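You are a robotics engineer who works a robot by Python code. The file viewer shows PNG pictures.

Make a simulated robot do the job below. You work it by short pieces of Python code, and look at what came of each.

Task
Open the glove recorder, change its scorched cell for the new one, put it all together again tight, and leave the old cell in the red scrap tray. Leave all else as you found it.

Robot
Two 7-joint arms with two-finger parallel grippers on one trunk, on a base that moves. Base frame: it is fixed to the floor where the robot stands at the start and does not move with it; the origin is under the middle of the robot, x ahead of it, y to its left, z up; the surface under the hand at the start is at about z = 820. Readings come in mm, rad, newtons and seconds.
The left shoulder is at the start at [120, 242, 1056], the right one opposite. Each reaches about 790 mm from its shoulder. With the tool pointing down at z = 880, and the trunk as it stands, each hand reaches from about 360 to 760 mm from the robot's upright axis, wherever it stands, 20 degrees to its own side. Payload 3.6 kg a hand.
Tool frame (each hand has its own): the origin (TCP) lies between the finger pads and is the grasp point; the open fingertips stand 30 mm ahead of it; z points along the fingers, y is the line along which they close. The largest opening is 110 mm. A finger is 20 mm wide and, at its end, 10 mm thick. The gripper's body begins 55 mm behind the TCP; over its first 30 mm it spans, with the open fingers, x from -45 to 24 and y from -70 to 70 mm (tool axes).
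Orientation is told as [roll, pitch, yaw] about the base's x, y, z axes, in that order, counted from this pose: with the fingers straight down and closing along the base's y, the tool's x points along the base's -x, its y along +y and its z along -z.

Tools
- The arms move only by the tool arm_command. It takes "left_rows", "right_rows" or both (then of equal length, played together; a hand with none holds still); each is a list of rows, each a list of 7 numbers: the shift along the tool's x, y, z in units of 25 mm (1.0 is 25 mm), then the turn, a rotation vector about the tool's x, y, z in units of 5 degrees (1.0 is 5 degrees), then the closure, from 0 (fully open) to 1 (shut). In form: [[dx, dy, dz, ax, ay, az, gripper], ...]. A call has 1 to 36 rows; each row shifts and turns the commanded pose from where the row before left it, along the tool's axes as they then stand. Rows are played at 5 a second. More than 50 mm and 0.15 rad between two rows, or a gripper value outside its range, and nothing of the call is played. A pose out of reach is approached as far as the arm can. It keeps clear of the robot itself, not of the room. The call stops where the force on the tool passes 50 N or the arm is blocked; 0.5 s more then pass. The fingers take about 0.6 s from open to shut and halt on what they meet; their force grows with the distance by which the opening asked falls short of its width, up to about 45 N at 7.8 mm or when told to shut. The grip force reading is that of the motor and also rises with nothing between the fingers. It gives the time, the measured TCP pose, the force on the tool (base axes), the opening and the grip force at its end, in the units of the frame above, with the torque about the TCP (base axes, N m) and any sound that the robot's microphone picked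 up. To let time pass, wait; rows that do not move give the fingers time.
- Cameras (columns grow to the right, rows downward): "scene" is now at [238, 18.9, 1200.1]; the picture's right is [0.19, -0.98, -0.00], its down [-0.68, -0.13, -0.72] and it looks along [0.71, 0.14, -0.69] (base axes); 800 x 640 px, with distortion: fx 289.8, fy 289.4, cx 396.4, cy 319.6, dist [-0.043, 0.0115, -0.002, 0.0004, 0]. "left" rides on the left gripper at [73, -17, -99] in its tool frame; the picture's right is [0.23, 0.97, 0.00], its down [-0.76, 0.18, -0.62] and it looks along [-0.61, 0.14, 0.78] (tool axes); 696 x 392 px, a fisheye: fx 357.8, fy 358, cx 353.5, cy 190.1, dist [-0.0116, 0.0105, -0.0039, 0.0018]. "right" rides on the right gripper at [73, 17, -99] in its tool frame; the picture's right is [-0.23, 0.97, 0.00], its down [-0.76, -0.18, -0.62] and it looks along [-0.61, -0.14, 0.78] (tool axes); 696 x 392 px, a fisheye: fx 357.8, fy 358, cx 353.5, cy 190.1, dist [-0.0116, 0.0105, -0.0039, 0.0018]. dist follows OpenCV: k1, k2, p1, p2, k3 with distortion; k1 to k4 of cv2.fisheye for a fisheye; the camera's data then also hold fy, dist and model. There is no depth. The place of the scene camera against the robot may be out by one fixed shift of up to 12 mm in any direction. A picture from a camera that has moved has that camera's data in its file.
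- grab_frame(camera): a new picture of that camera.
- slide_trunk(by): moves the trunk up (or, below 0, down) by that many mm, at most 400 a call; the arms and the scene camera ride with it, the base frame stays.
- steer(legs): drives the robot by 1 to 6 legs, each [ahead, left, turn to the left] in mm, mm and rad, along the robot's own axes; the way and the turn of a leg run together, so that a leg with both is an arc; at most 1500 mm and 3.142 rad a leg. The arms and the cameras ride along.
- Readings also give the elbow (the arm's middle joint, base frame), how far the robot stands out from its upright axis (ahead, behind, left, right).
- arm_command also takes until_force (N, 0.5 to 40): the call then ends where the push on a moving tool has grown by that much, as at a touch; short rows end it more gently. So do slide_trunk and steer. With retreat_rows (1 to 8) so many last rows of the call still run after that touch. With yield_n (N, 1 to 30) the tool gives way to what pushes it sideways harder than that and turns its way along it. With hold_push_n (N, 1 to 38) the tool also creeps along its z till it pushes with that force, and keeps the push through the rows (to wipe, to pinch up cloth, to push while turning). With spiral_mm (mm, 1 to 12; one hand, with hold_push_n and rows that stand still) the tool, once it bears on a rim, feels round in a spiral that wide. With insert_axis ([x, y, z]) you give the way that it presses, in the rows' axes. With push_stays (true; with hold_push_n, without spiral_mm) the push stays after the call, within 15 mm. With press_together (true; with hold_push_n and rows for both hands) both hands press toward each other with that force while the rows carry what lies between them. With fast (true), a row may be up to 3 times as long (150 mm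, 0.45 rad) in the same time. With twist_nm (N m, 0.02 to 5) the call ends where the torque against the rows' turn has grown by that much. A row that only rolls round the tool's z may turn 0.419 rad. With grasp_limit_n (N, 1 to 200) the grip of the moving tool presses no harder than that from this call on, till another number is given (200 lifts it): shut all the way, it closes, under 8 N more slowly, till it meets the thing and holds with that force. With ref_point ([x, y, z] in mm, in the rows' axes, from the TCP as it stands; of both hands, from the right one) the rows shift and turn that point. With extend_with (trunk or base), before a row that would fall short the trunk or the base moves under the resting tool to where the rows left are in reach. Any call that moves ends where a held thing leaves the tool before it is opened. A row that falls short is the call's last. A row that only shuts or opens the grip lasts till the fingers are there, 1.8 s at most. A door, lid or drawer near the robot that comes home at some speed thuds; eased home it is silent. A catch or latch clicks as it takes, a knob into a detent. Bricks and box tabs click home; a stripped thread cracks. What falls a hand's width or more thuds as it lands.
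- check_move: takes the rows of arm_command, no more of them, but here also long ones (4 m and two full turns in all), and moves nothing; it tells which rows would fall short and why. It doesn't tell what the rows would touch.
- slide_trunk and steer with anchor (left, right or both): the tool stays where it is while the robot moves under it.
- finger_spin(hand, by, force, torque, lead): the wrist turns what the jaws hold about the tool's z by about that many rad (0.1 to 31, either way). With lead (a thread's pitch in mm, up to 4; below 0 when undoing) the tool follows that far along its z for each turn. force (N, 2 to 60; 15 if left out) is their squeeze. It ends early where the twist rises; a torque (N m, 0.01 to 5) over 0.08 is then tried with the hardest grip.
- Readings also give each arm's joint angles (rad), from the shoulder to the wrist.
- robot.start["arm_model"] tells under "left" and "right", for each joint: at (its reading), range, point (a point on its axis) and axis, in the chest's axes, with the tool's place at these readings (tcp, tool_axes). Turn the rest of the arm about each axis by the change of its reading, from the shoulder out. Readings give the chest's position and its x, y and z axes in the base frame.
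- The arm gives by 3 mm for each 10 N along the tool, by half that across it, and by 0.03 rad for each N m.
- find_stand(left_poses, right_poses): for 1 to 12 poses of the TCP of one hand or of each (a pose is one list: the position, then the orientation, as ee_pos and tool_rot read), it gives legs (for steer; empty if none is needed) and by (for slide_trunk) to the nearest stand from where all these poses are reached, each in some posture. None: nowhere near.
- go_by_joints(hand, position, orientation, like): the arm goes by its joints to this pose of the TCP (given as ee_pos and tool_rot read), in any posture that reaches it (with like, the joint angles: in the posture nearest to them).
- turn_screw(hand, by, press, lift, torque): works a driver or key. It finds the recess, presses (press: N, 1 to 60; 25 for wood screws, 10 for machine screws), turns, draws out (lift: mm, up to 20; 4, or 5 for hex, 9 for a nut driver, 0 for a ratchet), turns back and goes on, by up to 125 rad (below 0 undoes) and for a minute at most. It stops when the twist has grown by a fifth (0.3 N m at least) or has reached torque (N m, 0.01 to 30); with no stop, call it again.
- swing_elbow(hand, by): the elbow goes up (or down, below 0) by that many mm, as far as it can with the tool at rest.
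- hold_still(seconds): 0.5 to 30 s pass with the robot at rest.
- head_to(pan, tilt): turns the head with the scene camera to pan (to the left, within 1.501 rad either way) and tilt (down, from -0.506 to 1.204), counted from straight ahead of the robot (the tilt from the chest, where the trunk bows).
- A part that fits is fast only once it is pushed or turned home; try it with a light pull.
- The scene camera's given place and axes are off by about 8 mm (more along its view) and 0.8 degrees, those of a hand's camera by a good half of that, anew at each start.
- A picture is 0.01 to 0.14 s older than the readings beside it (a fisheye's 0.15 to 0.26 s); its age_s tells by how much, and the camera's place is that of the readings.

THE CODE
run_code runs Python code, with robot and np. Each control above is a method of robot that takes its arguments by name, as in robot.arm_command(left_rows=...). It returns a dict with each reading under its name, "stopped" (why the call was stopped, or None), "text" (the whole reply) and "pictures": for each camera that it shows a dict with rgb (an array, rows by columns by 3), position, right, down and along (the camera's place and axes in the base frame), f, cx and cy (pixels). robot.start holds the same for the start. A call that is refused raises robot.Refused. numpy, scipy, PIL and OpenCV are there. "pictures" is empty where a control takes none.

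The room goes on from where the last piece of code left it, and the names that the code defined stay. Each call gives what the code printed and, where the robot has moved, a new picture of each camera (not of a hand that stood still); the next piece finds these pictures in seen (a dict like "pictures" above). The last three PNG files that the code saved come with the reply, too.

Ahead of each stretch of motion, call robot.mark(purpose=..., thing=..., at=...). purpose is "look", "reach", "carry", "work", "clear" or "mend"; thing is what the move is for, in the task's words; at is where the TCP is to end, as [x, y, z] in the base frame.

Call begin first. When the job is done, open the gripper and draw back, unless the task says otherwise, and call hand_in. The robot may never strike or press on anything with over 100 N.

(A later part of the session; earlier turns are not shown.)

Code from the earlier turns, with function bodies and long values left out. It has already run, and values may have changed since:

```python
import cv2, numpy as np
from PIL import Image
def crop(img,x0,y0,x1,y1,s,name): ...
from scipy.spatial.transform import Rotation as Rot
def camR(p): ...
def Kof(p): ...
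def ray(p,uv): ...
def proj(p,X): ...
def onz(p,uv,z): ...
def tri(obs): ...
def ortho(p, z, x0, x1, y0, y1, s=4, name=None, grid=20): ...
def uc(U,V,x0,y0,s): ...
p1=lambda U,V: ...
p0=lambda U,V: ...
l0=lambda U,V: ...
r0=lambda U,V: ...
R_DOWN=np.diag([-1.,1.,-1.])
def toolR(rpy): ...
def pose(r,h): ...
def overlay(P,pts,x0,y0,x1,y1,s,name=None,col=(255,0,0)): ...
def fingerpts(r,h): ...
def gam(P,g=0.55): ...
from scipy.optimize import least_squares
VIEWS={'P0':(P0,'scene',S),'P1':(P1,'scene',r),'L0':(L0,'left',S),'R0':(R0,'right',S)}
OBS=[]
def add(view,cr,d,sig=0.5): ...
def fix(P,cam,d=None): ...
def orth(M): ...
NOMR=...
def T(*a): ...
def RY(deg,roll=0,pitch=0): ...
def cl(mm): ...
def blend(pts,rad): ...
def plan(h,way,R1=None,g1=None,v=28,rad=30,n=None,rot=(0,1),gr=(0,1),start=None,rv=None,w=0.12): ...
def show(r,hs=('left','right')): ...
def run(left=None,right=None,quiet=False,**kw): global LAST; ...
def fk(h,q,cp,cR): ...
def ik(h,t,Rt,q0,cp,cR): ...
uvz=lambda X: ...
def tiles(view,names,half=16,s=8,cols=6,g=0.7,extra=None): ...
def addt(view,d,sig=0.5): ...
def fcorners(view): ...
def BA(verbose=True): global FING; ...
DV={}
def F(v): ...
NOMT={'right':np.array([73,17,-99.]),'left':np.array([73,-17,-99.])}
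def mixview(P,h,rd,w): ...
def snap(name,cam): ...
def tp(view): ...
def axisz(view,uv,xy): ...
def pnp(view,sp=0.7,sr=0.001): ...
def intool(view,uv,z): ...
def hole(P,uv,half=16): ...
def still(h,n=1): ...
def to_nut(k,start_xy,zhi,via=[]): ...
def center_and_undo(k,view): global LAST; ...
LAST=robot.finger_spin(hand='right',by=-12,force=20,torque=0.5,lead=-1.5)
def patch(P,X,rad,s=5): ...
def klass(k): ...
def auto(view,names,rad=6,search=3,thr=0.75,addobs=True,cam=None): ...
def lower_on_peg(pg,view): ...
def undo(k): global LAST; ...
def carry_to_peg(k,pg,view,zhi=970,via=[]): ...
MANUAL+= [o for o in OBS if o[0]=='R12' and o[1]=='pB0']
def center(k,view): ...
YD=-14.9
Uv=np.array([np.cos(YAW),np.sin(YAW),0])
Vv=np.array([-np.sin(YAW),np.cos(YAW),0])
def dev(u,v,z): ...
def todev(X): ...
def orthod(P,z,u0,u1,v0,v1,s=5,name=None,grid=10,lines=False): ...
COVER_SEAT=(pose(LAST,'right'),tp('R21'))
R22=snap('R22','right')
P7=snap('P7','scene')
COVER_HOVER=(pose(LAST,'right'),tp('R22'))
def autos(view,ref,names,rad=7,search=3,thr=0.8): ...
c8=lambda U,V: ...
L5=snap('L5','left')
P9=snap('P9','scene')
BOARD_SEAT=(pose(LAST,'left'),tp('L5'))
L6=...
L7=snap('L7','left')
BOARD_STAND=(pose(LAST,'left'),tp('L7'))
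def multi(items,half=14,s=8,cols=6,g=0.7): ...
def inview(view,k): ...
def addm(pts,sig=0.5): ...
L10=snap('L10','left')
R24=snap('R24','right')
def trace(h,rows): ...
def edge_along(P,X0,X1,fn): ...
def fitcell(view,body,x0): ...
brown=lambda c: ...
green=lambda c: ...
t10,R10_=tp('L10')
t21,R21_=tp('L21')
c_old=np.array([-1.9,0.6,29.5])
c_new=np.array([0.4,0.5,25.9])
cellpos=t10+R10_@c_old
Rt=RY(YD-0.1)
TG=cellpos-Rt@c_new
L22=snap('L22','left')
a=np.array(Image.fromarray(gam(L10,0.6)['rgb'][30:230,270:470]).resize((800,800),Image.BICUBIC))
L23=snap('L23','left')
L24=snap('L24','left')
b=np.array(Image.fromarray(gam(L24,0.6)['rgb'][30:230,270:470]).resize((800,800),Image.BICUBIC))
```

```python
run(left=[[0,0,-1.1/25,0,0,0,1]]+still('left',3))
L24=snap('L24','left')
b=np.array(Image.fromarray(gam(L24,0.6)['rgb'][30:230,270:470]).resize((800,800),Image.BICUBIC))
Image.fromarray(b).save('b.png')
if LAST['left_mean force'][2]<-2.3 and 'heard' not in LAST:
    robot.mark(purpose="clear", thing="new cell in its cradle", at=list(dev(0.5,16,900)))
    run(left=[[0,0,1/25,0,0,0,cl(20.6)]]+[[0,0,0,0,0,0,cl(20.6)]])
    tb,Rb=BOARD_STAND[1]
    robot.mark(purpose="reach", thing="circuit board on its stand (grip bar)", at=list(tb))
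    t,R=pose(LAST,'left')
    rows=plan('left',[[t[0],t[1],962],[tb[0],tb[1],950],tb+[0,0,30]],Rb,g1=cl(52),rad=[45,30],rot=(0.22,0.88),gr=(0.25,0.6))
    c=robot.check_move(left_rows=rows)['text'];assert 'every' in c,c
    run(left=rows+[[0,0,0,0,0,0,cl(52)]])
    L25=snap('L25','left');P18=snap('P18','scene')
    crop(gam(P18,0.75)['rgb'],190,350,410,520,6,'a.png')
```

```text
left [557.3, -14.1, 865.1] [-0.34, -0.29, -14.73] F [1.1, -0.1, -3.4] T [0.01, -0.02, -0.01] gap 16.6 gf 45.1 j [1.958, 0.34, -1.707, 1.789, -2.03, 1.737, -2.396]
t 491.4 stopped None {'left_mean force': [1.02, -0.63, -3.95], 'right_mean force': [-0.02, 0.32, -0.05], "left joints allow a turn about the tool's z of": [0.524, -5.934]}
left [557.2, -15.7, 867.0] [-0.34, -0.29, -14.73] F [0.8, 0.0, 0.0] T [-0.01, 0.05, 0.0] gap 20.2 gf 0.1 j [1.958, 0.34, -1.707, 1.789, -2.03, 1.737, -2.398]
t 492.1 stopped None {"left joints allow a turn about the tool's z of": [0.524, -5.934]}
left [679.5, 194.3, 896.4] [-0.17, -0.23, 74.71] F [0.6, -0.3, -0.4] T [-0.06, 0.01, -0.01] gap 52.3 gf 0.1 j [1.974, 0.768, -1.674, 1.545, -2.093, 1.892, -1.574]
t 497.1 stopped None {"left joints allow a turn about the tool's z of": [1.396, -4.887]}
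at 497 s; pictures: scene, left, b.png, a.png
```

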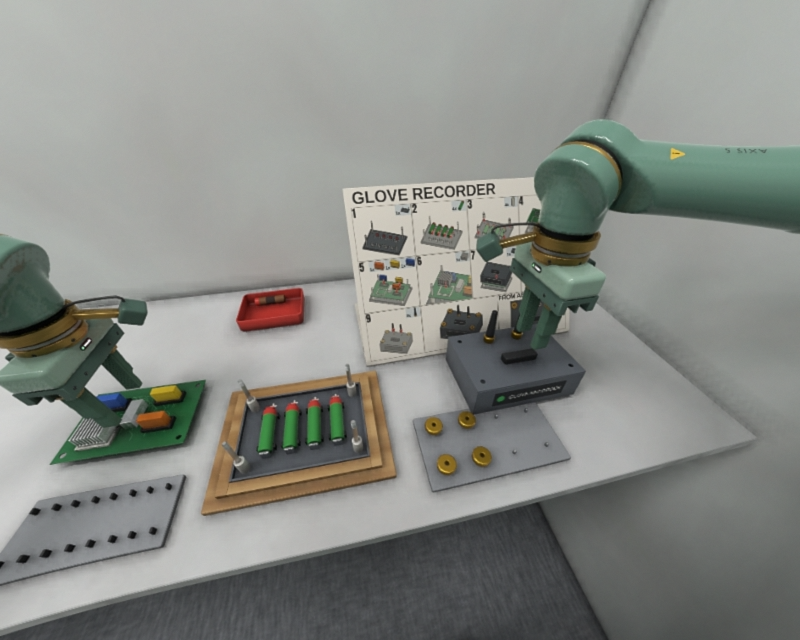

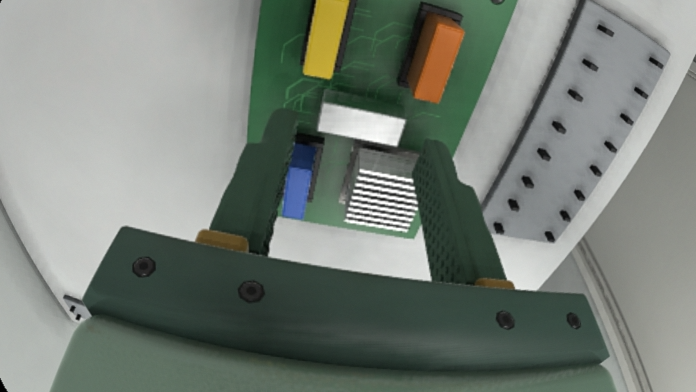

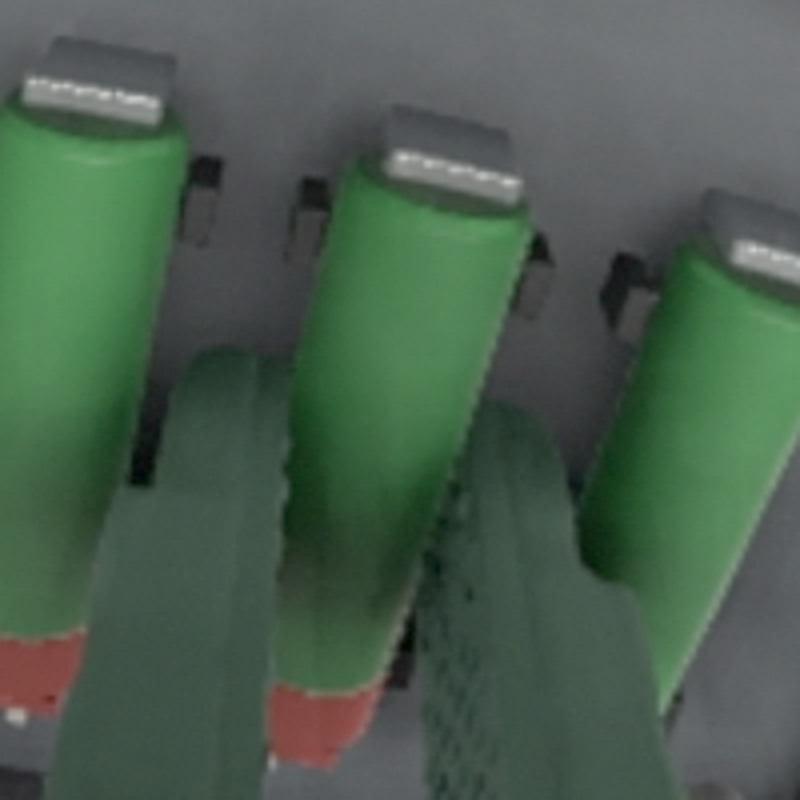

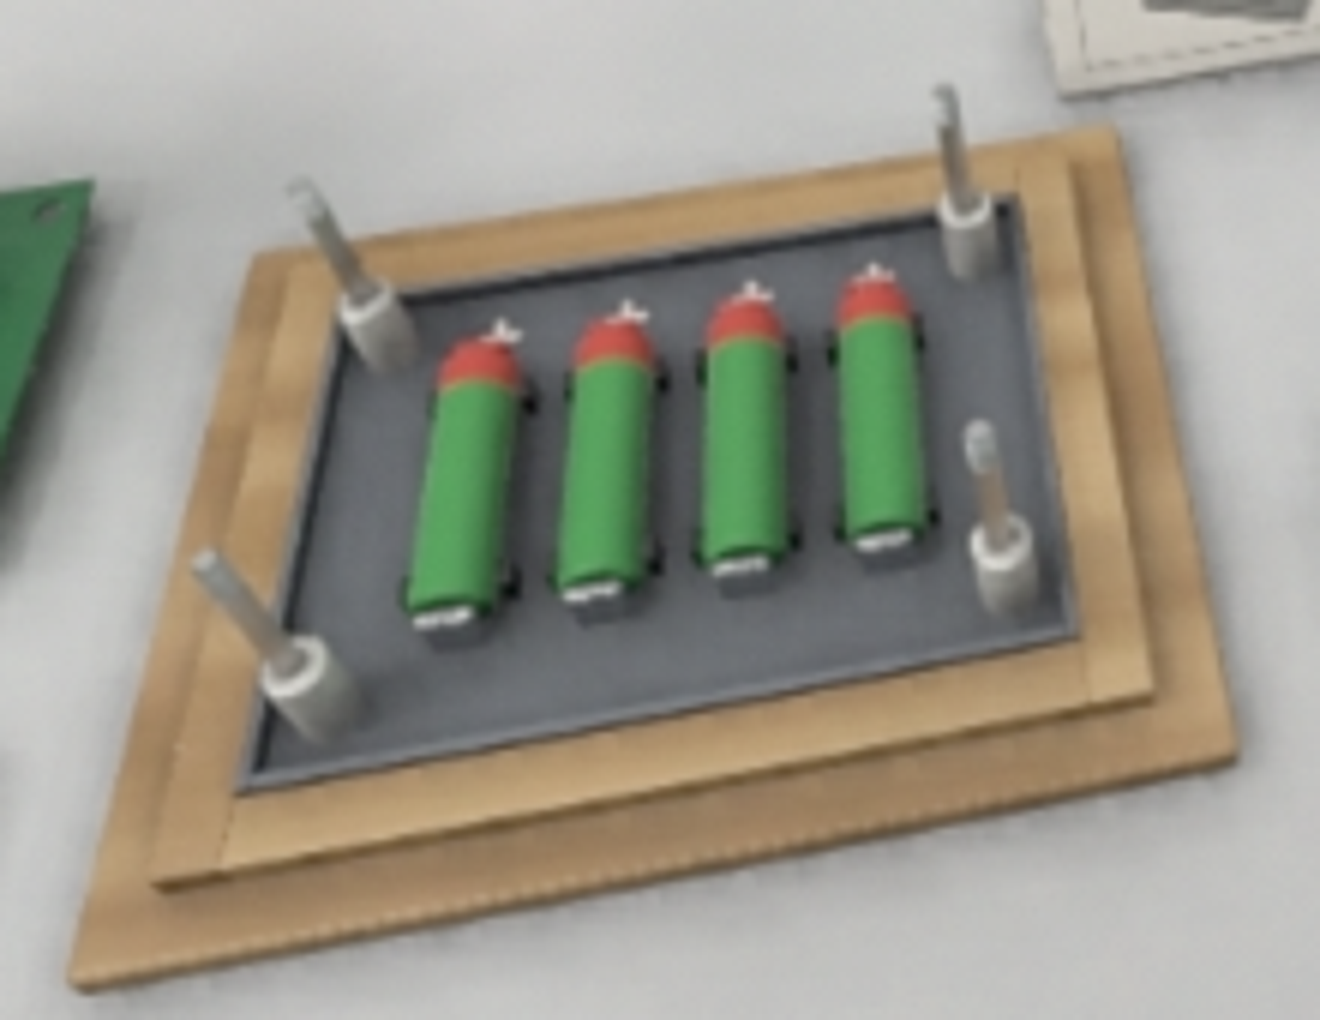

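```python
MANUAL+=[o for o in OBS if o[0] in('L7','L18','L8') and o[1][0]=='k']
auto('L25',['kB0','kB1','kB2','kB3','kB6','kF1','kF2','kF3'],rad=9);pnp('L25')
t,R=tp('L25');tb,Rb=tp('L7');print(todev(t),todev(tb))
run(left=plan('left',[tb],Rb,start=(t,R),v=10)+still('left',1))
L26=snap('L26','left')
def shift2(A,B,box,pad=14):
    x0,y0,x1,y1=box;s=4
    up_=lambda im:cv2.resize(im.astype(np.float32),None,fx=s,fy=s,interpolation=cv2.INTER_CUBIC)
    X0,Y0=max(x0-pad,0),max(y0-pad,0)
    m=cv2.matchTemplate(up_(B['rgb'][Y0:y1+pad,X0:x1+pad]),up_(A['rgb'][y0:y1,x0:x1]),cv2.TM_CCOEFF_NORMED);i,j=np.unravel_index(m.argmax(),m.shape)
    return np.array([j/s+X0-x0,i/s+Y0-y0]),round(float(m.max()),2)
BOX={'yel':(283,85,330,113),'ora':(415,110,460,132),'hole':(510,3,540,22),'bar':(330,125,385,190),'sink':(340,200,395,225)}
for k,bx in BOX.items(): print(k,*shift2(L7,L26,bx))
```

```text
L25 {'kB0': (0.97, [1.4, -0.6]), 'kB1': (0.97, [1.4, -0.8]), 'kB2': (0.97, [1.4, -1.0]), 'kB3': (0.96, [1.4, -1.2]), 'kB6': (0.97, [1.2, -1.8]), 'kF1': (0.97, [1.6, -0.8]), 'kF2': (0.96, [1.6, -1.0]), 'kF3': (0.97, [1.4, -1.2])}
L25 dv [ 0.4  1.  -0.6] rms 0.19
[[ 64.5 249.2 898.7]] [[ 62.8 250.1 867.4]]
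left [678.9, 196.7, 866.2] [-0.4, 0.34, 75.23] F [-0.2, -1.0, 0.1] T [0.03, -0.03, 0.05] gap 52.3 gf 0.0 j [1.904, 0.78, -1.665, 1.553, -2.101, 1.819, -1.531]
t 498.6 stopped None {"left joints allow a turn about the tool's z of": [1.571, -4.887]}
yel [ 2.8 -3.8] 0.98
ora [ 1.8 -3.2] 0.98
hole [ 1.  -1.8] 0.98
bar [ 1.8 -3. ] 1.0
sink [ 1.2 -3. ] 0.98
at 499 s; pictures: scene, left
```

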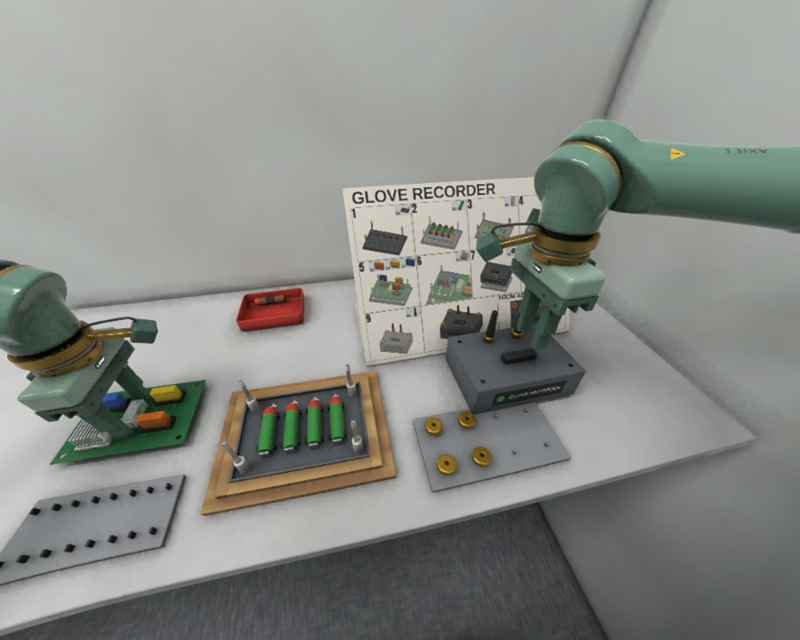

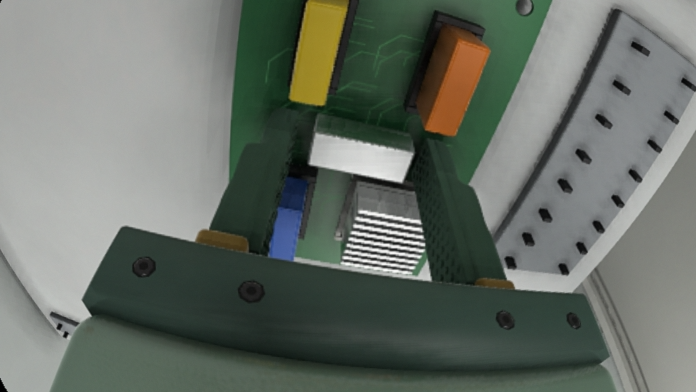

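```python
def camtool(h):
    P=fix(dict(position=NOMT[h].astype(float),right=NOMR[h][:,0],down=NOMR[h][:,1],along=NOMR[h][:,2],**{k:VIEWS['L0' if h=='left' else 'R0'][0][k] for k in('f','fy','cx','cy','dist','model')}),h);return P
def inhand(h,A,B,boxes,zs,rot=True):
    C=camtool(h);X=[];Y=[]
    for k,bx in boxes.items():
        d,sc_=shift2(A,B,bx)
        if sc_<0.85: print('skip',k,sc_);continue
        c=np.array([(bx[0]+bx[2]-1)/2,(bx[1]+bx[3]-1)/2]);X.append(onz(C,c,zs[k])[0]);Y.append(c+d)
    X=np.array(X);Y=np.array(Y)
    f=lambda p:np.r_[((proj(C,X@Rot.from_rotvec(np.radians(p[3:])).as_matrix().T+p[:3])-Y)/0.3).ravel(),p[3:]/[0.3,0.3,0.5],p[2]/1.5]
    s=least_squares(f,np.zeros(6));print('inhand',s.x.round(2).tolist(),'res',np.std(s.fun[:-4]*0.3).round(2));return s.x
ZB={'yel':10,'ora':10,'hole':31.5,'bar':18,'sink':16}
p=inhand('left',L7,L26,BOX,ZB)
run(left=[[p[0]/25,p[1]/25,p[2]/25,0,0,0,cl(44)]]+[[0,0,0,0,0,0,1]]*4)
L27=snap('L27','left');p=inhand('left',L6,L27,BOX,ZB)
```

```text
inhand [0.97, 0.5, 1.02, 0.07, -0.06, 0.21] res 0.09
left [676.3, 195.3, 866.0] [-0.4, 0.4, 75.17] F [-0.2, -1.8, 2.0] T [0.12, -0.01, -0.02] gap 38.9 gf 44.6 j [1.902, 0.782, -1.665, 1.56, -2.101, 1.819, -1.527]
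t 499.7 stopped None {'left_mean force': [0.65, -0.28, 1.35], 'right_mean force': [0.07, -0.27, 0.25], "left joints allow a turn about the tool's z of": [1.571, -4.887]}
skip hole 0.6
inhand [0.07, 0.01, -0.22, -0.21, -0.09, 0.04] res 0.18
at 500 s; pictures: scene, left
```

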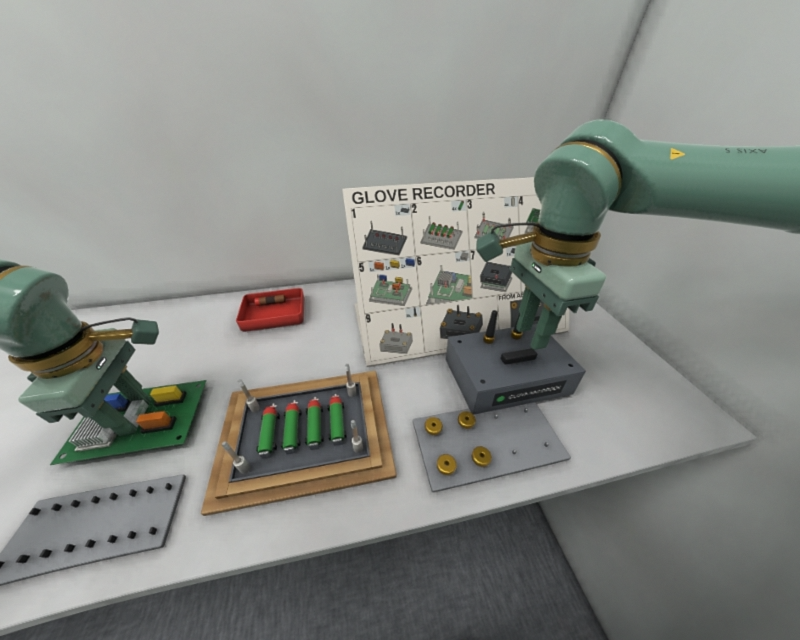

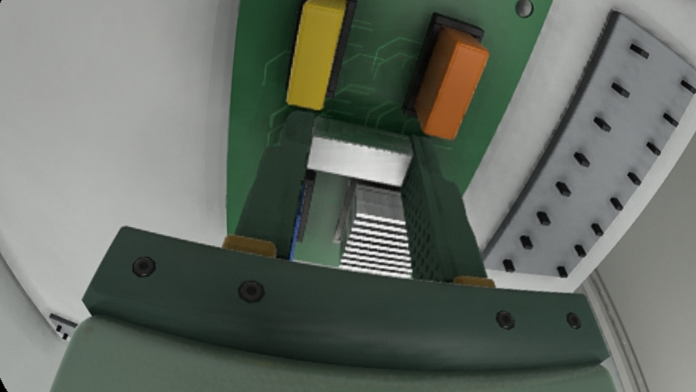

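```python
def dshift(va,vb,X,rad=8,search=4,s=10):
    big,_=patch(F(vb),X,rad+search,s);tm,_=patch(F(va),X,rad,s)
    m=cv2.matchTemplate(big,tm,cv2.TM_CCOEFF_NORMED);i,j=np.unravel_index(m.argmax(),m.shape);d=np.array([i/s-search,j/s-search,0]);return np.array([d@Uv,d@Vv]),round(float(m.max()),2)
DV['P18']=DV['P11'].copy()
for nm,X in [('wFL',dev(-88,118,826)),('wFR',dev(-88,-118,826)),('wBR',dev(88,-118,826)),('wBL',dev(88,118,826)),('n0',dev(-34,48,845)),('n3',dev(-34,-48,845)),('p0',dev(34,48,845)),('p3',dev(34,-48,845)),('sFL',dev(-46,74,859)),('sFR',dev(-46,-74,859)),('sBR',dev(46,-74,859)),('sBL',dev(46,74,859))]:
    print(nm,*dshift('P11','P18',X))
print(todev(tp('L5')[0]),todev(BOARD_SEAT[0][0]),todev(tp('L6')[0]))
```

```text
wFL [0. 0.] 0.99
wFR [-0.1  0.3] 0.99
wBR [-0.  -0.2] 0.99
wBL [ 0.  -0.1] 1.0
n0 [-0.9 -0.4] 0.97
n3 [-0.8 -0.4] 0.97
p0 [-1.  -0.5] 0.99
p3 [-1.  -0.5] 0.98
sFL [-0.4 -0.7] 0.93
sFR [-0.8 -0.8] 0.98
sBR [-1.3 -0.8] 0.95
sBL [-1.1  0. ] 0.95
[[  1.    0.4 892.9]] [[  1.3   1.  891.9]] [[  1.4   0.8 954.6]]
at 500 s; pictures: none, as the robot has not moved
```

```python
BS=-0.9*Uv-0.45*Vv
robot.mark(purpose="carry", thing="circuit board back on to the posts", at=list(dev(0,0,892.5)))
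t,R=tp('L7');t5,R5_=tp('L5');R6_=tp('L6')[1]
tgt=np.r_[(t5+BS)[:2],943]
rows=plan('left',[[t[0],t[1],958],[tgt[0],tgt[1],958],tgt],R6_,start=(t,pose(LAST,'left')[1]),rad=[50,10],v=24)
c=robot.check_move(left_rows=rows)['text'];assert 'every' in c,c
for a,Ra in trace('left',rows)[:8]: print(todev(a))
run(left=rows+still('left',2))
L28=snap('L28','left');P19=snap('P19','scene');print(todev(tp('L28')[0]))
crop(gam(P19,0.75)['rgb'],195,340,385,490,7,'a.png')
a=np.array(Image.fromarray(gam(L28,0.7)['rgb'][0:50,495:560]).resize((780,600),Image.BICUBIC));b=np.array(Image.fromarray(gam(L5,0.7)['rgb'][0:50,495:560]).resize((780,600),Image.BICUBIC))
Image.fromarray(np.hstack([a,b])).save('b.png')
```

```text
[[ 61.5 249.1 869.8]]
[[ 61.5 249.1 881.2]]
[[ 61.5 249.1 900.2]]
[[ 61.3 248.2 923. ]]
[[ 59.  238.8 943.3]]
[[ 54.2 219.8 954.3]]
[[ 48.7 197.9 956.6]]
[[ 43.1 175.7 956.6]]
left [553.3, -29.2, 940.9] [-0.4, 0.52, 75.23] F [0.6, 0.2, -2.0] T [-0.03, -0.01, 0.02] gap 38.9 gf 45.4 j [2.0, 0.298, -1.515, 1.744, -2.082, 2.002, -0.939]
t 504.1 stopped None {'left_mean force': [-0.02, 0.38, -1.61], 'right_mean force': [0.23, -0.3, 0.64], "left joints allow a turn about the tool's z of": [2.094, -4.363]}
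[[  0.8  -0.1 941.8]]
at 504 s; pictures: scene, left, a.png, b.png
```

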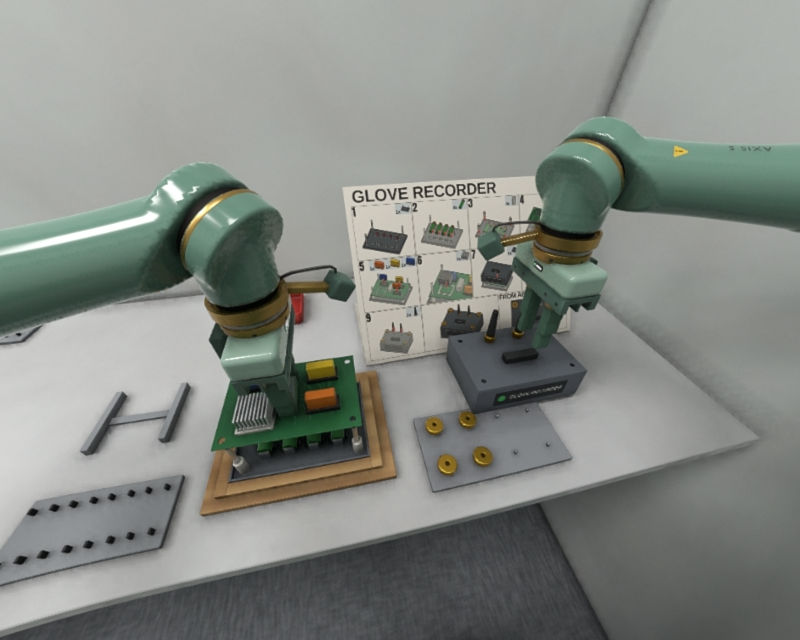

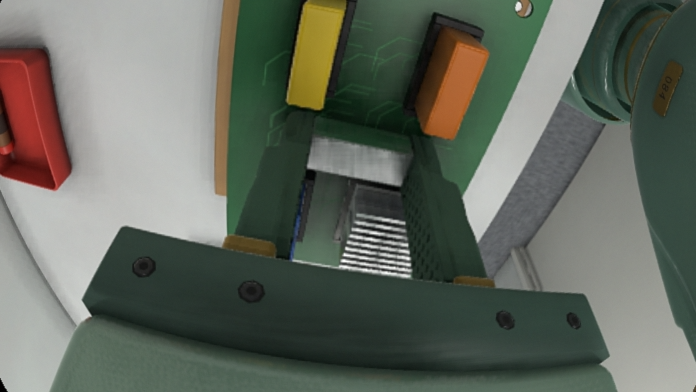

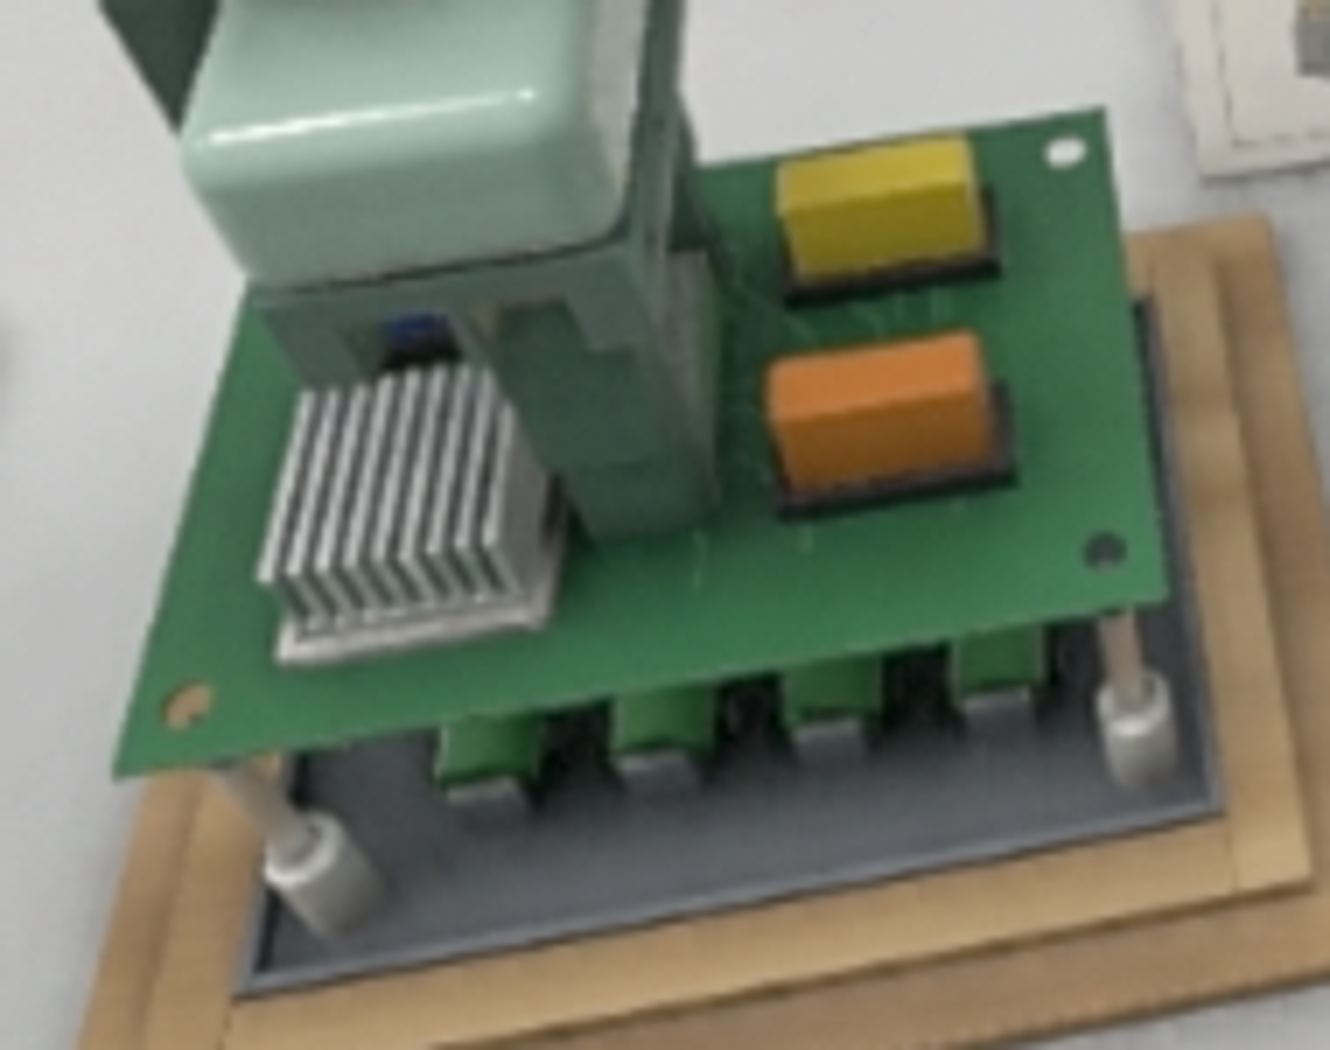

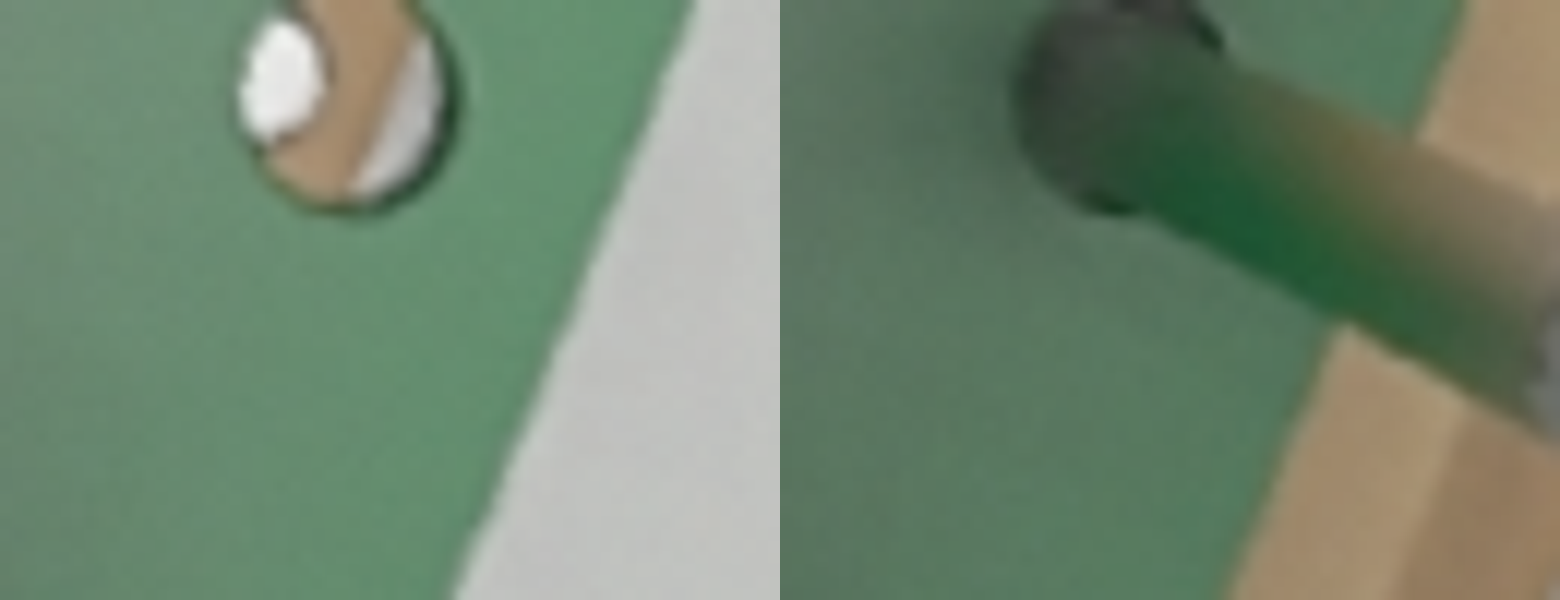

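```python
t,R=tp('L28')
hc=intool('L28',uc(346,96,495,0,12),32.3);tc=intool('L28',uc(268,78,495,0,12),t[2]-904);print(hc,tc,'post-hole dev',(R@(tc-hc))@np.c_[Uv,Vv])
DV['P19']=DV['P11'].copy()
for nm,X in [('wFL',dev(-88,118,826)),('wFR',dev(-88,-118,826)),('wBR',dev(88,-118,826))]: print(nm,*dshift('P11','P19',X))
zb=t[2]-32.3-0.8
for k,uv in dict(FL=(188,706),FR=(1105,552),BR=(1065,152)).items():
    print(k,'hole',todev(onz(F('P19'),uc(*uv,195,340,7),zb)))
for k,uv in dict(FL=(203,560),FR=(980,432),BR=(946,93),BL=(301,186)).items():
    print(k,'tip',todev(onz(F('P18'),uc(*uv,190,350,6),904)))
```

```text
[74.3 46.3 32.3] [73.7 46.1 37.8] post-hole dev [0.2 0.5]
wFL [0. 0.] 1.0
wFR [0.1 0.1] 1.0
wBR [0.1 0.3] 0.97
FL hole [[-45.9  73.2 908.7]]
FR hole [[-46.1 -74.7 908.7]]
BR hole [[ 45.4 -74.8 908.7]]
FL tip [[-46.6  73.9 904. ]]
FR tip [[-47.5 -74.6 904. ]]
BR tip [[ 43.1 -74.7 904. ]]
BL tip [[ 43.7  72.6 904. ]]
at 504 s; pictures: none, as the robot has not moved
```

```python
robot.mark(purpose="work", thing="circuit board (slide down the posts)", at=list(dev(0,0,892.5)))
t,R=pose(LAST,'left');dn=R.T@np.array([0,0,-1.]);c_=R.T@(-0.2*Uv+0.4*Vv)
run(left=[[*((c_+dn*1.5)/25),0,0,0,1]]+[[*(dn*d/25),0,0,0,1] for d in [2,2,2,3]+[5]*7+[3,2,2,2,2]],until_force=8)
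L29=snap('L29','left');P20=snap('P20','scene');print(todev(tp('L29')[0]))
Image.fromarray(np.hstack([cv2.resize(P9['rgb'][345:520,190:410],None,fx=3.5,fy=3.5,interpolation=cv2.INTER_CUBIC),cv2.resize(P20['rgb'][345:520,190:410],None,fx=3.5,fy=3.5,interpolation=cv2.INTER_CUBIC)])).save('a.png')
```

```text
left [552.8, -29.4, 891.8] [-0.34, 0.34, 75.17] F [1.0, -0.8, -0.9] T [-0.04, -0.03, 0.01] gap 38.9 gf 44.7 j [1.909, 0.307, -1.564, 1.772, -2.138, 1.918, -0.885]
t 507.9 stopped stopped in row 17 (left hand): the force on the tool changed by as much as was asked; the commanded pose now lies on the row's line, as far along as the tool got {"left joints allow a turn about the tool's z of": [2.094, -4.363], 'stopped in row 17 (left hand)': "the force on the tool changed by as much as was asked; the commanded pose now lies on the row's line, as far along as the tool got"}
[[  0.    1.  892.2]]
at 508 s; pictures: scene, left, a.png
```

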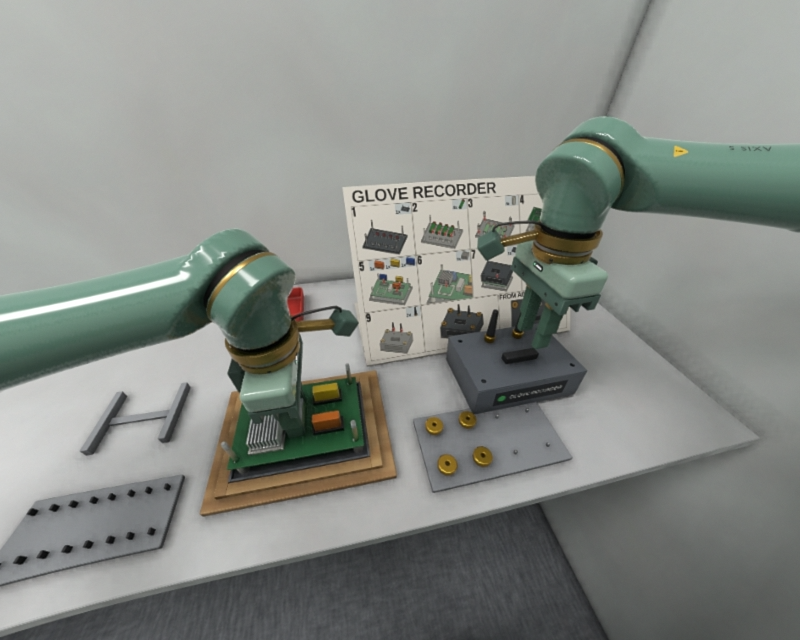

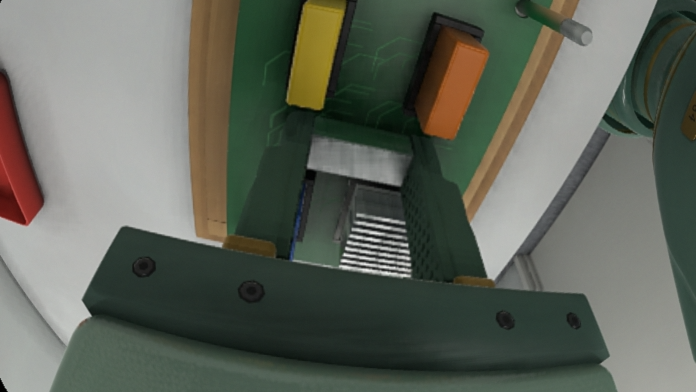

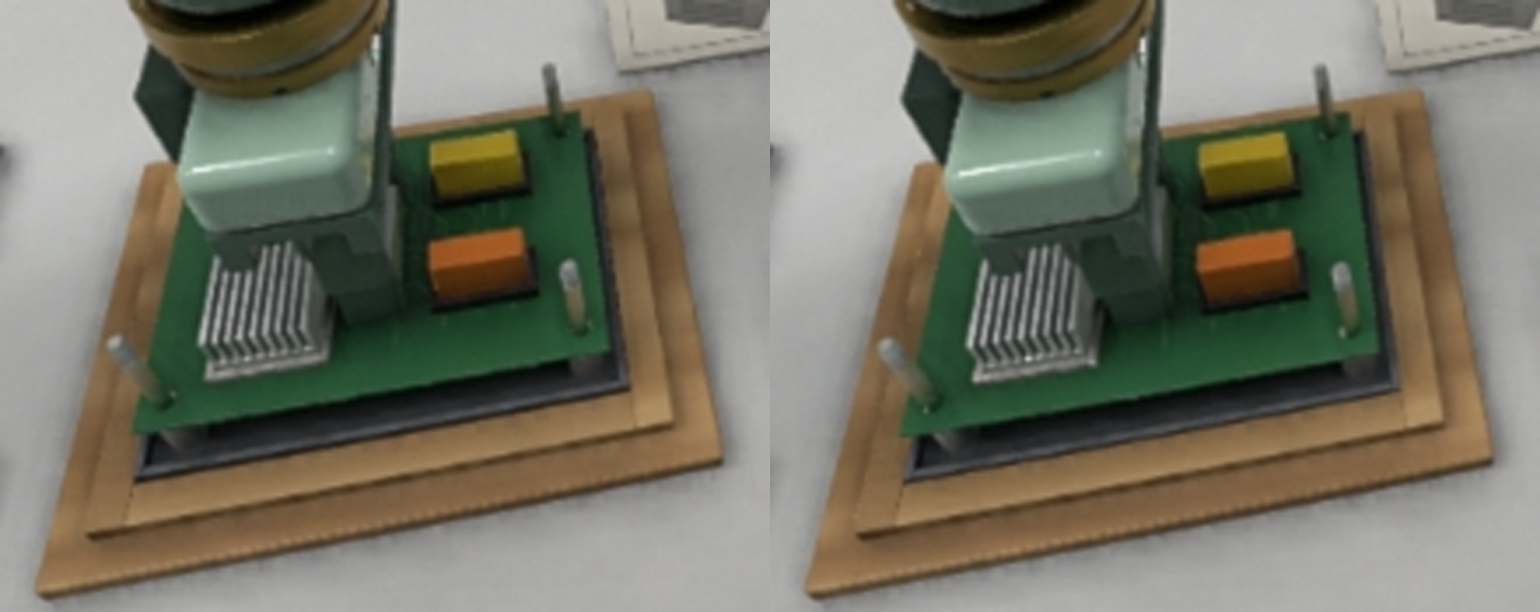

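```python
R28=snap('R28','right')
for v in('R24','R28'):
    auto(v,['pF3','pB3'],rad=5);pnp(v);print(v,todev(tp(v)[0]),np.degrees(Rot.from_matrix(tp(v)[1]@R_DOWN.T).as_euler('xyz')).round(2).tolist())
robot.mark(purpose="clear", thing="circuit board in the glove recorder", at=[545,285,1010])
run(left=[[0,0,0,0,0,0,cl(50)]],quiet=True)
tc_,Rc_=tp('R24')
robot.mark(purpose="reach", thing="cover of the glove recorder (handle)", at=list(tc_))
t,R=pose(LAST,'left')
rowsL=plan('left',[[t[0],t[1],985],[545,285,1010]],RY(35),rad=50,rot=(0.25,1));n=len(rowsL)
rowsR=plan('right',[tc_],Rc_,start=tp('R28'),n=7);rowsR=[[0,0,0,0,0,0,cl(30)]]*(n-8)+rowsR+[[0,0,0,0,0,0,cl(30)]]
c=robot.check_move(left_rows=rowsL,right_rows=rowsR)['text'];assert 'every' in c,c
run(rowsL,rowsR)
R29=snap('R29','right');P21=snap('P21','scene')
BOXC={'h0':(310,50,365,80),'ring0':(452,10,490,50),'tip0':(535,95,578,130),'ring1':(465,137,505,170),'h1':(343,175,368,200)}
ZC={'h0':19,'ring0':24,'tip0':-28,'ring1':24,'h1':19}
p=inhand('right',R24,R29,BOXC,ZC)
crop(gam(P21,0.75)['rgb'],190,345,410,520,6,'a.png')
```

```text
R24 {'pF3': (0.86, [1.4, -1.8])}
R24 dv [-1.7 -0.6 -0.6] rms 0.34
R24 [[  22.3 -338.3  911.2]] [-1.67, -0.09, -104.79]
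R28 {'pF3': (0.82, [0.6, -2.4])}
R28 dv [-1.4 -1.2 -0.7] rms 0.46
R28 [[  21.6 -340.5  960.3]] [-2.4, -1.82, -105.48]
left [544.4, 287.0, 1010.7] [-0.29, -0.29, 34.72] F [1.3, 0.6, 0.7] T [0.03, -0.02, -0.02] gap 49.7 gf 0.0 j [2.433, 1.211, -1.77, 2.03, -2.04, 2.236, -2.403]
right [487.5, -363.5, 911.7] [-1.78, -0.17, -104.97] F [-0.2, 0.0, 0.5] T [0.02, -0.03, 0.01] gap 29.4 gf 0.2 j [2.4, 1.164, -2.072, 2.096, -1.923, 1.803, -1.108]
t 512.4 stopped None {"left joints allow a turn about the tool's z of": [0.524, -5.76], "right joints allow a turn about the tool's z of": [4.189, -1.92]}
inhand [0.59, 2.88, 0.59, 1.5, -0.29, -0.2] res 0.41
at 512 s; pictures: scene, right, left, a.png
```

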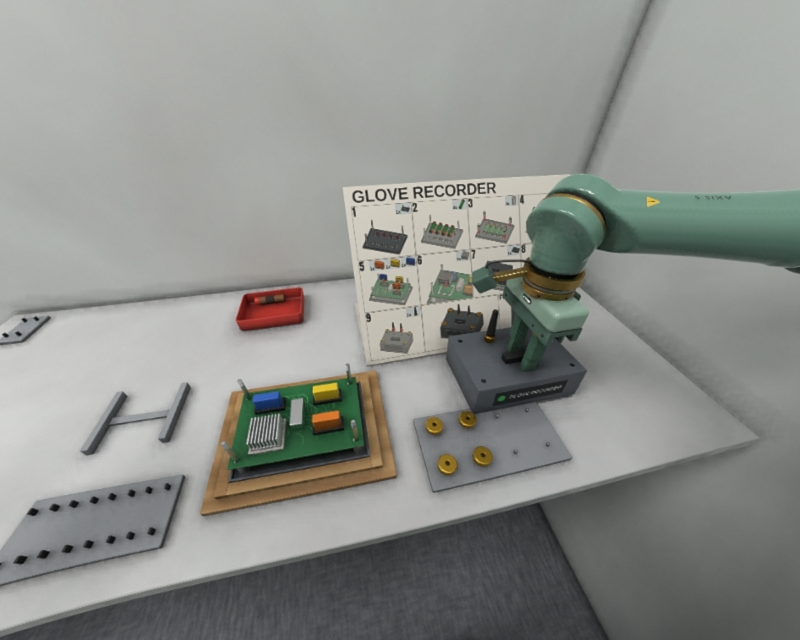

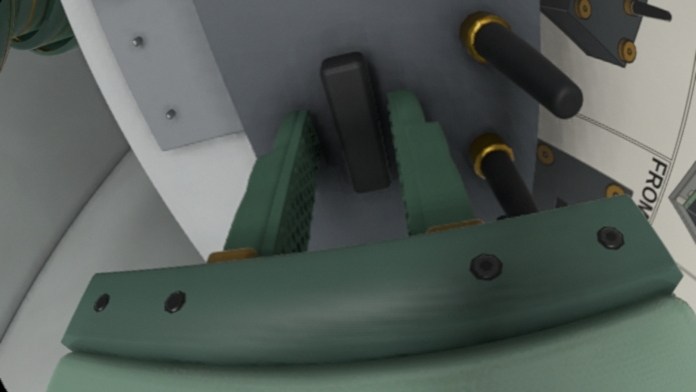

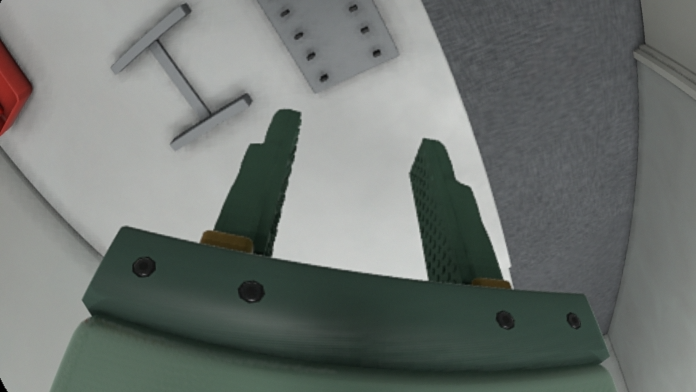

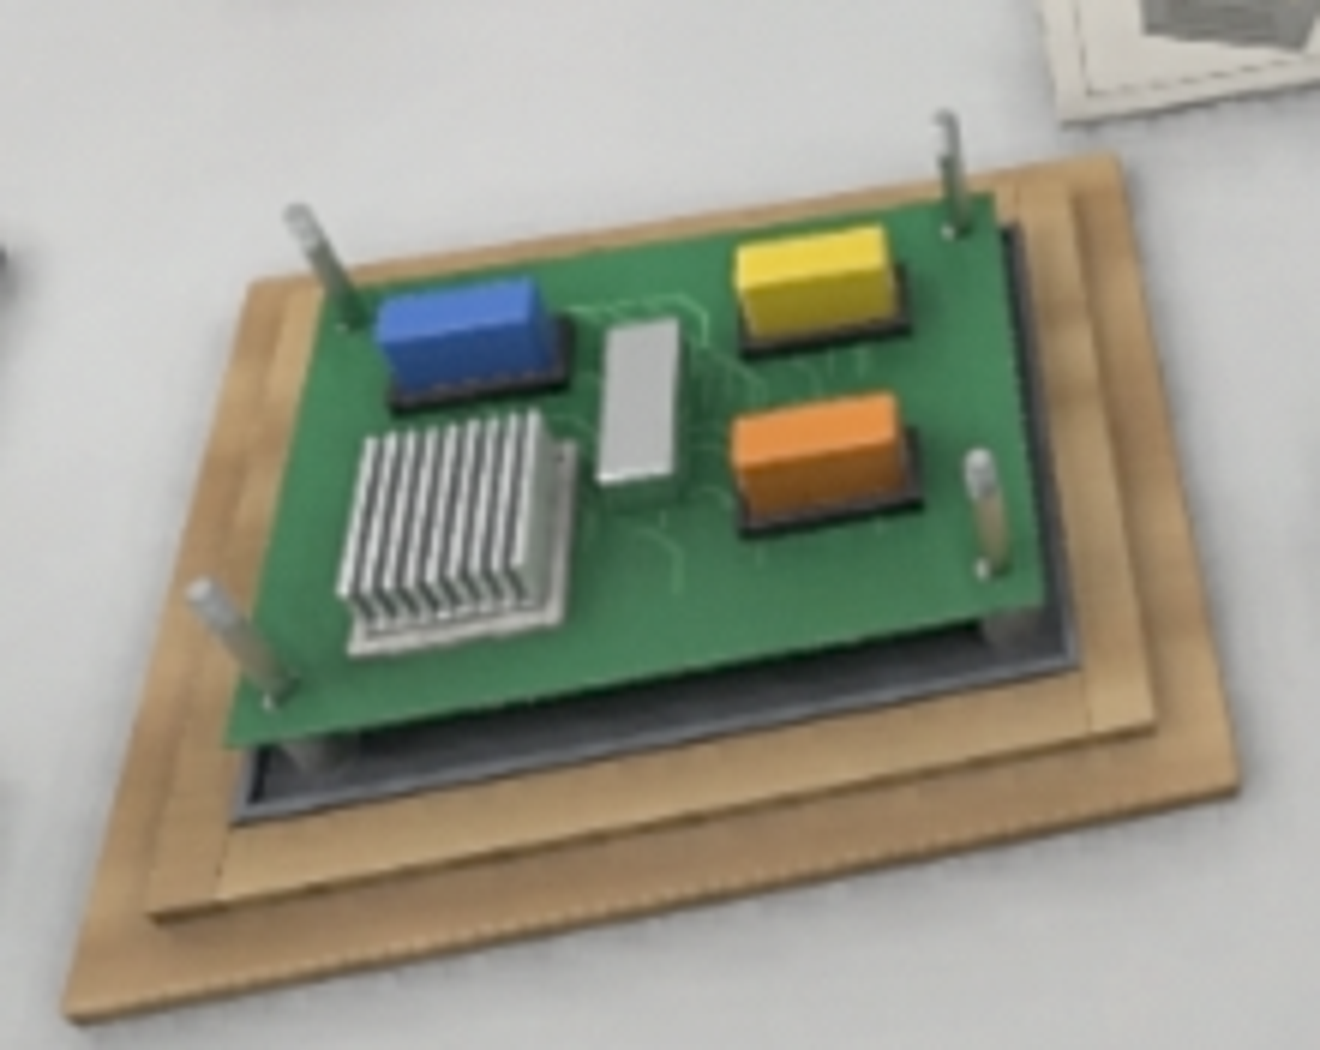

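```python
def inhand(h,A,B,boxes,zs,pr=(2,2,2)):
    C=camtool(h);X=[];Y=[]
    for k,bx in boxes.items():
        d,sc_=shift2(A,B,bx)
        if sc_<0.85: print('skip',k,sc_);continue
        c=np.array([(bx[0]+bx[2]-1)/2,(bx[1]+bx[3]-1)/2]);X.append(onz(C,c,zs[k])[0]);Y.append(c+d)
    X=np.array(X);Y=np.array(Y)
    f=lambda p:np.r_[((proj(C,X@Rot.from_rotvec(np.radians(p[3:])).as_matrix().T+p[:3])-Y)/0.3).ravel(),p[3:]/pr,p[2]/1.5]
    s=least_squares(f,np.zeros(6));print('inhand',s.x.round(2).tolist(),'res',np.std(s.fun[:-4]*0.3).round(2));return s.x
p=inhand('right',R24,R29,BOXC,ZC,pr=(2,0.3,0.5))
run(right=[[*(p[:3]/50),*(p[3:]/10),cl(26)],[*(p[:3]/50),*(p[3:]/10),cl(21)]]+[[0,0,0,0,0,0,1]]*4)
R30=snap('R30','right');p=inhand('right',R22,R30,BOXC,ZC,pr=(2,0.5,0.5))
```

```text
inhand [0.49, 3.0, 0.64, 1.87, -0.22, -0.14] res 0.34
right [490.7, -364.1, 910.7] [-3.67, -0.11, -104.68] F [-0.3, 0.3, 0.6] T [0.05, 0.02, 0.03] gap 15.2 gf 44.8 j [2.388, 1.141, -2.073, 2.056, -1.901, 1.813, -1.136]
t 514.2 stopped None {'left_mean force': [0.1, 0.04, 0.09], 'right_mean force': [-0.26, 0.8, 0.78], "right joints allow a turn about the tool's z of": [4.189, -1.92]}
inhand [-0.78, 0.16, 0.14, 0.25, 0.07, 0.21] res 0.21
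at 514 s; pictures: scene, right
```

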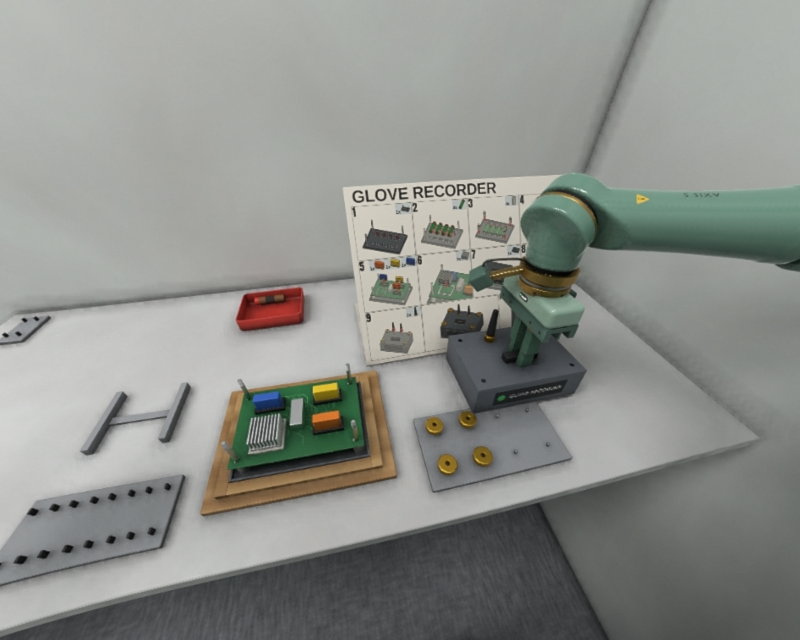

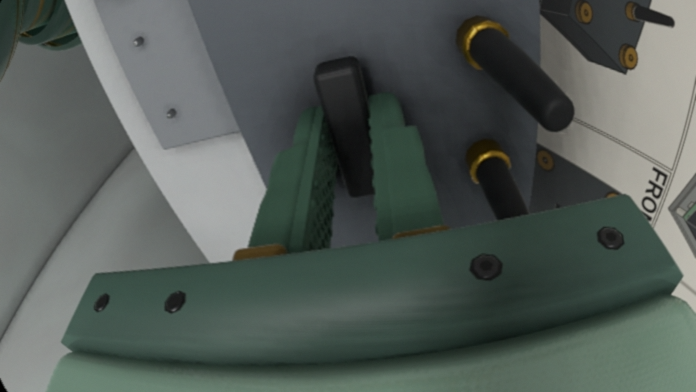

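```python
t22,R22_=tp('R22');t21c,R21c=tp('R21');print(todev(t22),todev(t21c),todev(COVER_HOVER[0][0]),todev(COVER_SEAT[0][0]))
dR=Rot.from_rotvec(np.radians(p[3:])).as_matrix();Rg=R22_@dR.T;tg=t22+BS-Rg@p[:3];print(todev(tg))
robot.mark(purpose="carry", thing="cover back on to the glove recorder", at=[tg[0],tg[1],926])
t,R=tp('R30')
rows=plan('right',[[t[0],t[1],1015],[tg[0],tg[1],1012]],Rg,start=(t,R),rad=45,rot=(0.08,0.6),v=26)
c=robot.check_move(right_rows=rows)['text'];assert 'every' in c,c
run(right=rows+still('right',2))
R31=snap('R31','right');P22=snap('P22','scene');print(todev(tp('R31')[0]))
p=inhand('right',R22,R31,BOXC,ZC,pr=(2,0.5,0.5))
Image.fromarray(np.hstack([cv2.resize(P7['rgb'][300:520,165:410],None,fx=3.2,fy=3.2,interpolation=cv2.INTER_CUBIC),cv2.resize(P22['rgb'][300:520,165:410],None,fx=3.2,fy=3.2,interpolation=cv2.INTER_CUBIC)])).save('a.png')
```

```text
[[ -13.5   -0.2 1009.6]] [[-13.7  -0.3 925.9]] [[ -13.8   -0.5 1010.6]] [[-13.6  -0.5 926.4]]
[[ -14.5    0.2 1009.7]]
right [537.6, -23.8, 1013.2] [0.17, -0.57, -104.51] F [-0.4, 0.7, -2.5] T [0.02, 0.08, -0.02] gap 15.2 gf 45.2 j [2.363, 0.127, -1.709, 1.58, -1.648, 1.836, -0.595]
t 518.7 stopped None {'left_mean force': [0.2, 0.02, 0.65], 'right_mean force': [0.47, -0.24, -2.25], "right joints allow a turn about the tool's z of": [3.665, -2.269]}
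[[ -16.2    1.6 1012.8]]
inhand [-0.72, 0.08, -0.1, 0.29, -0.02, 0.15] res 0.11
at 519 s; pictures: scene, right, a.png
```

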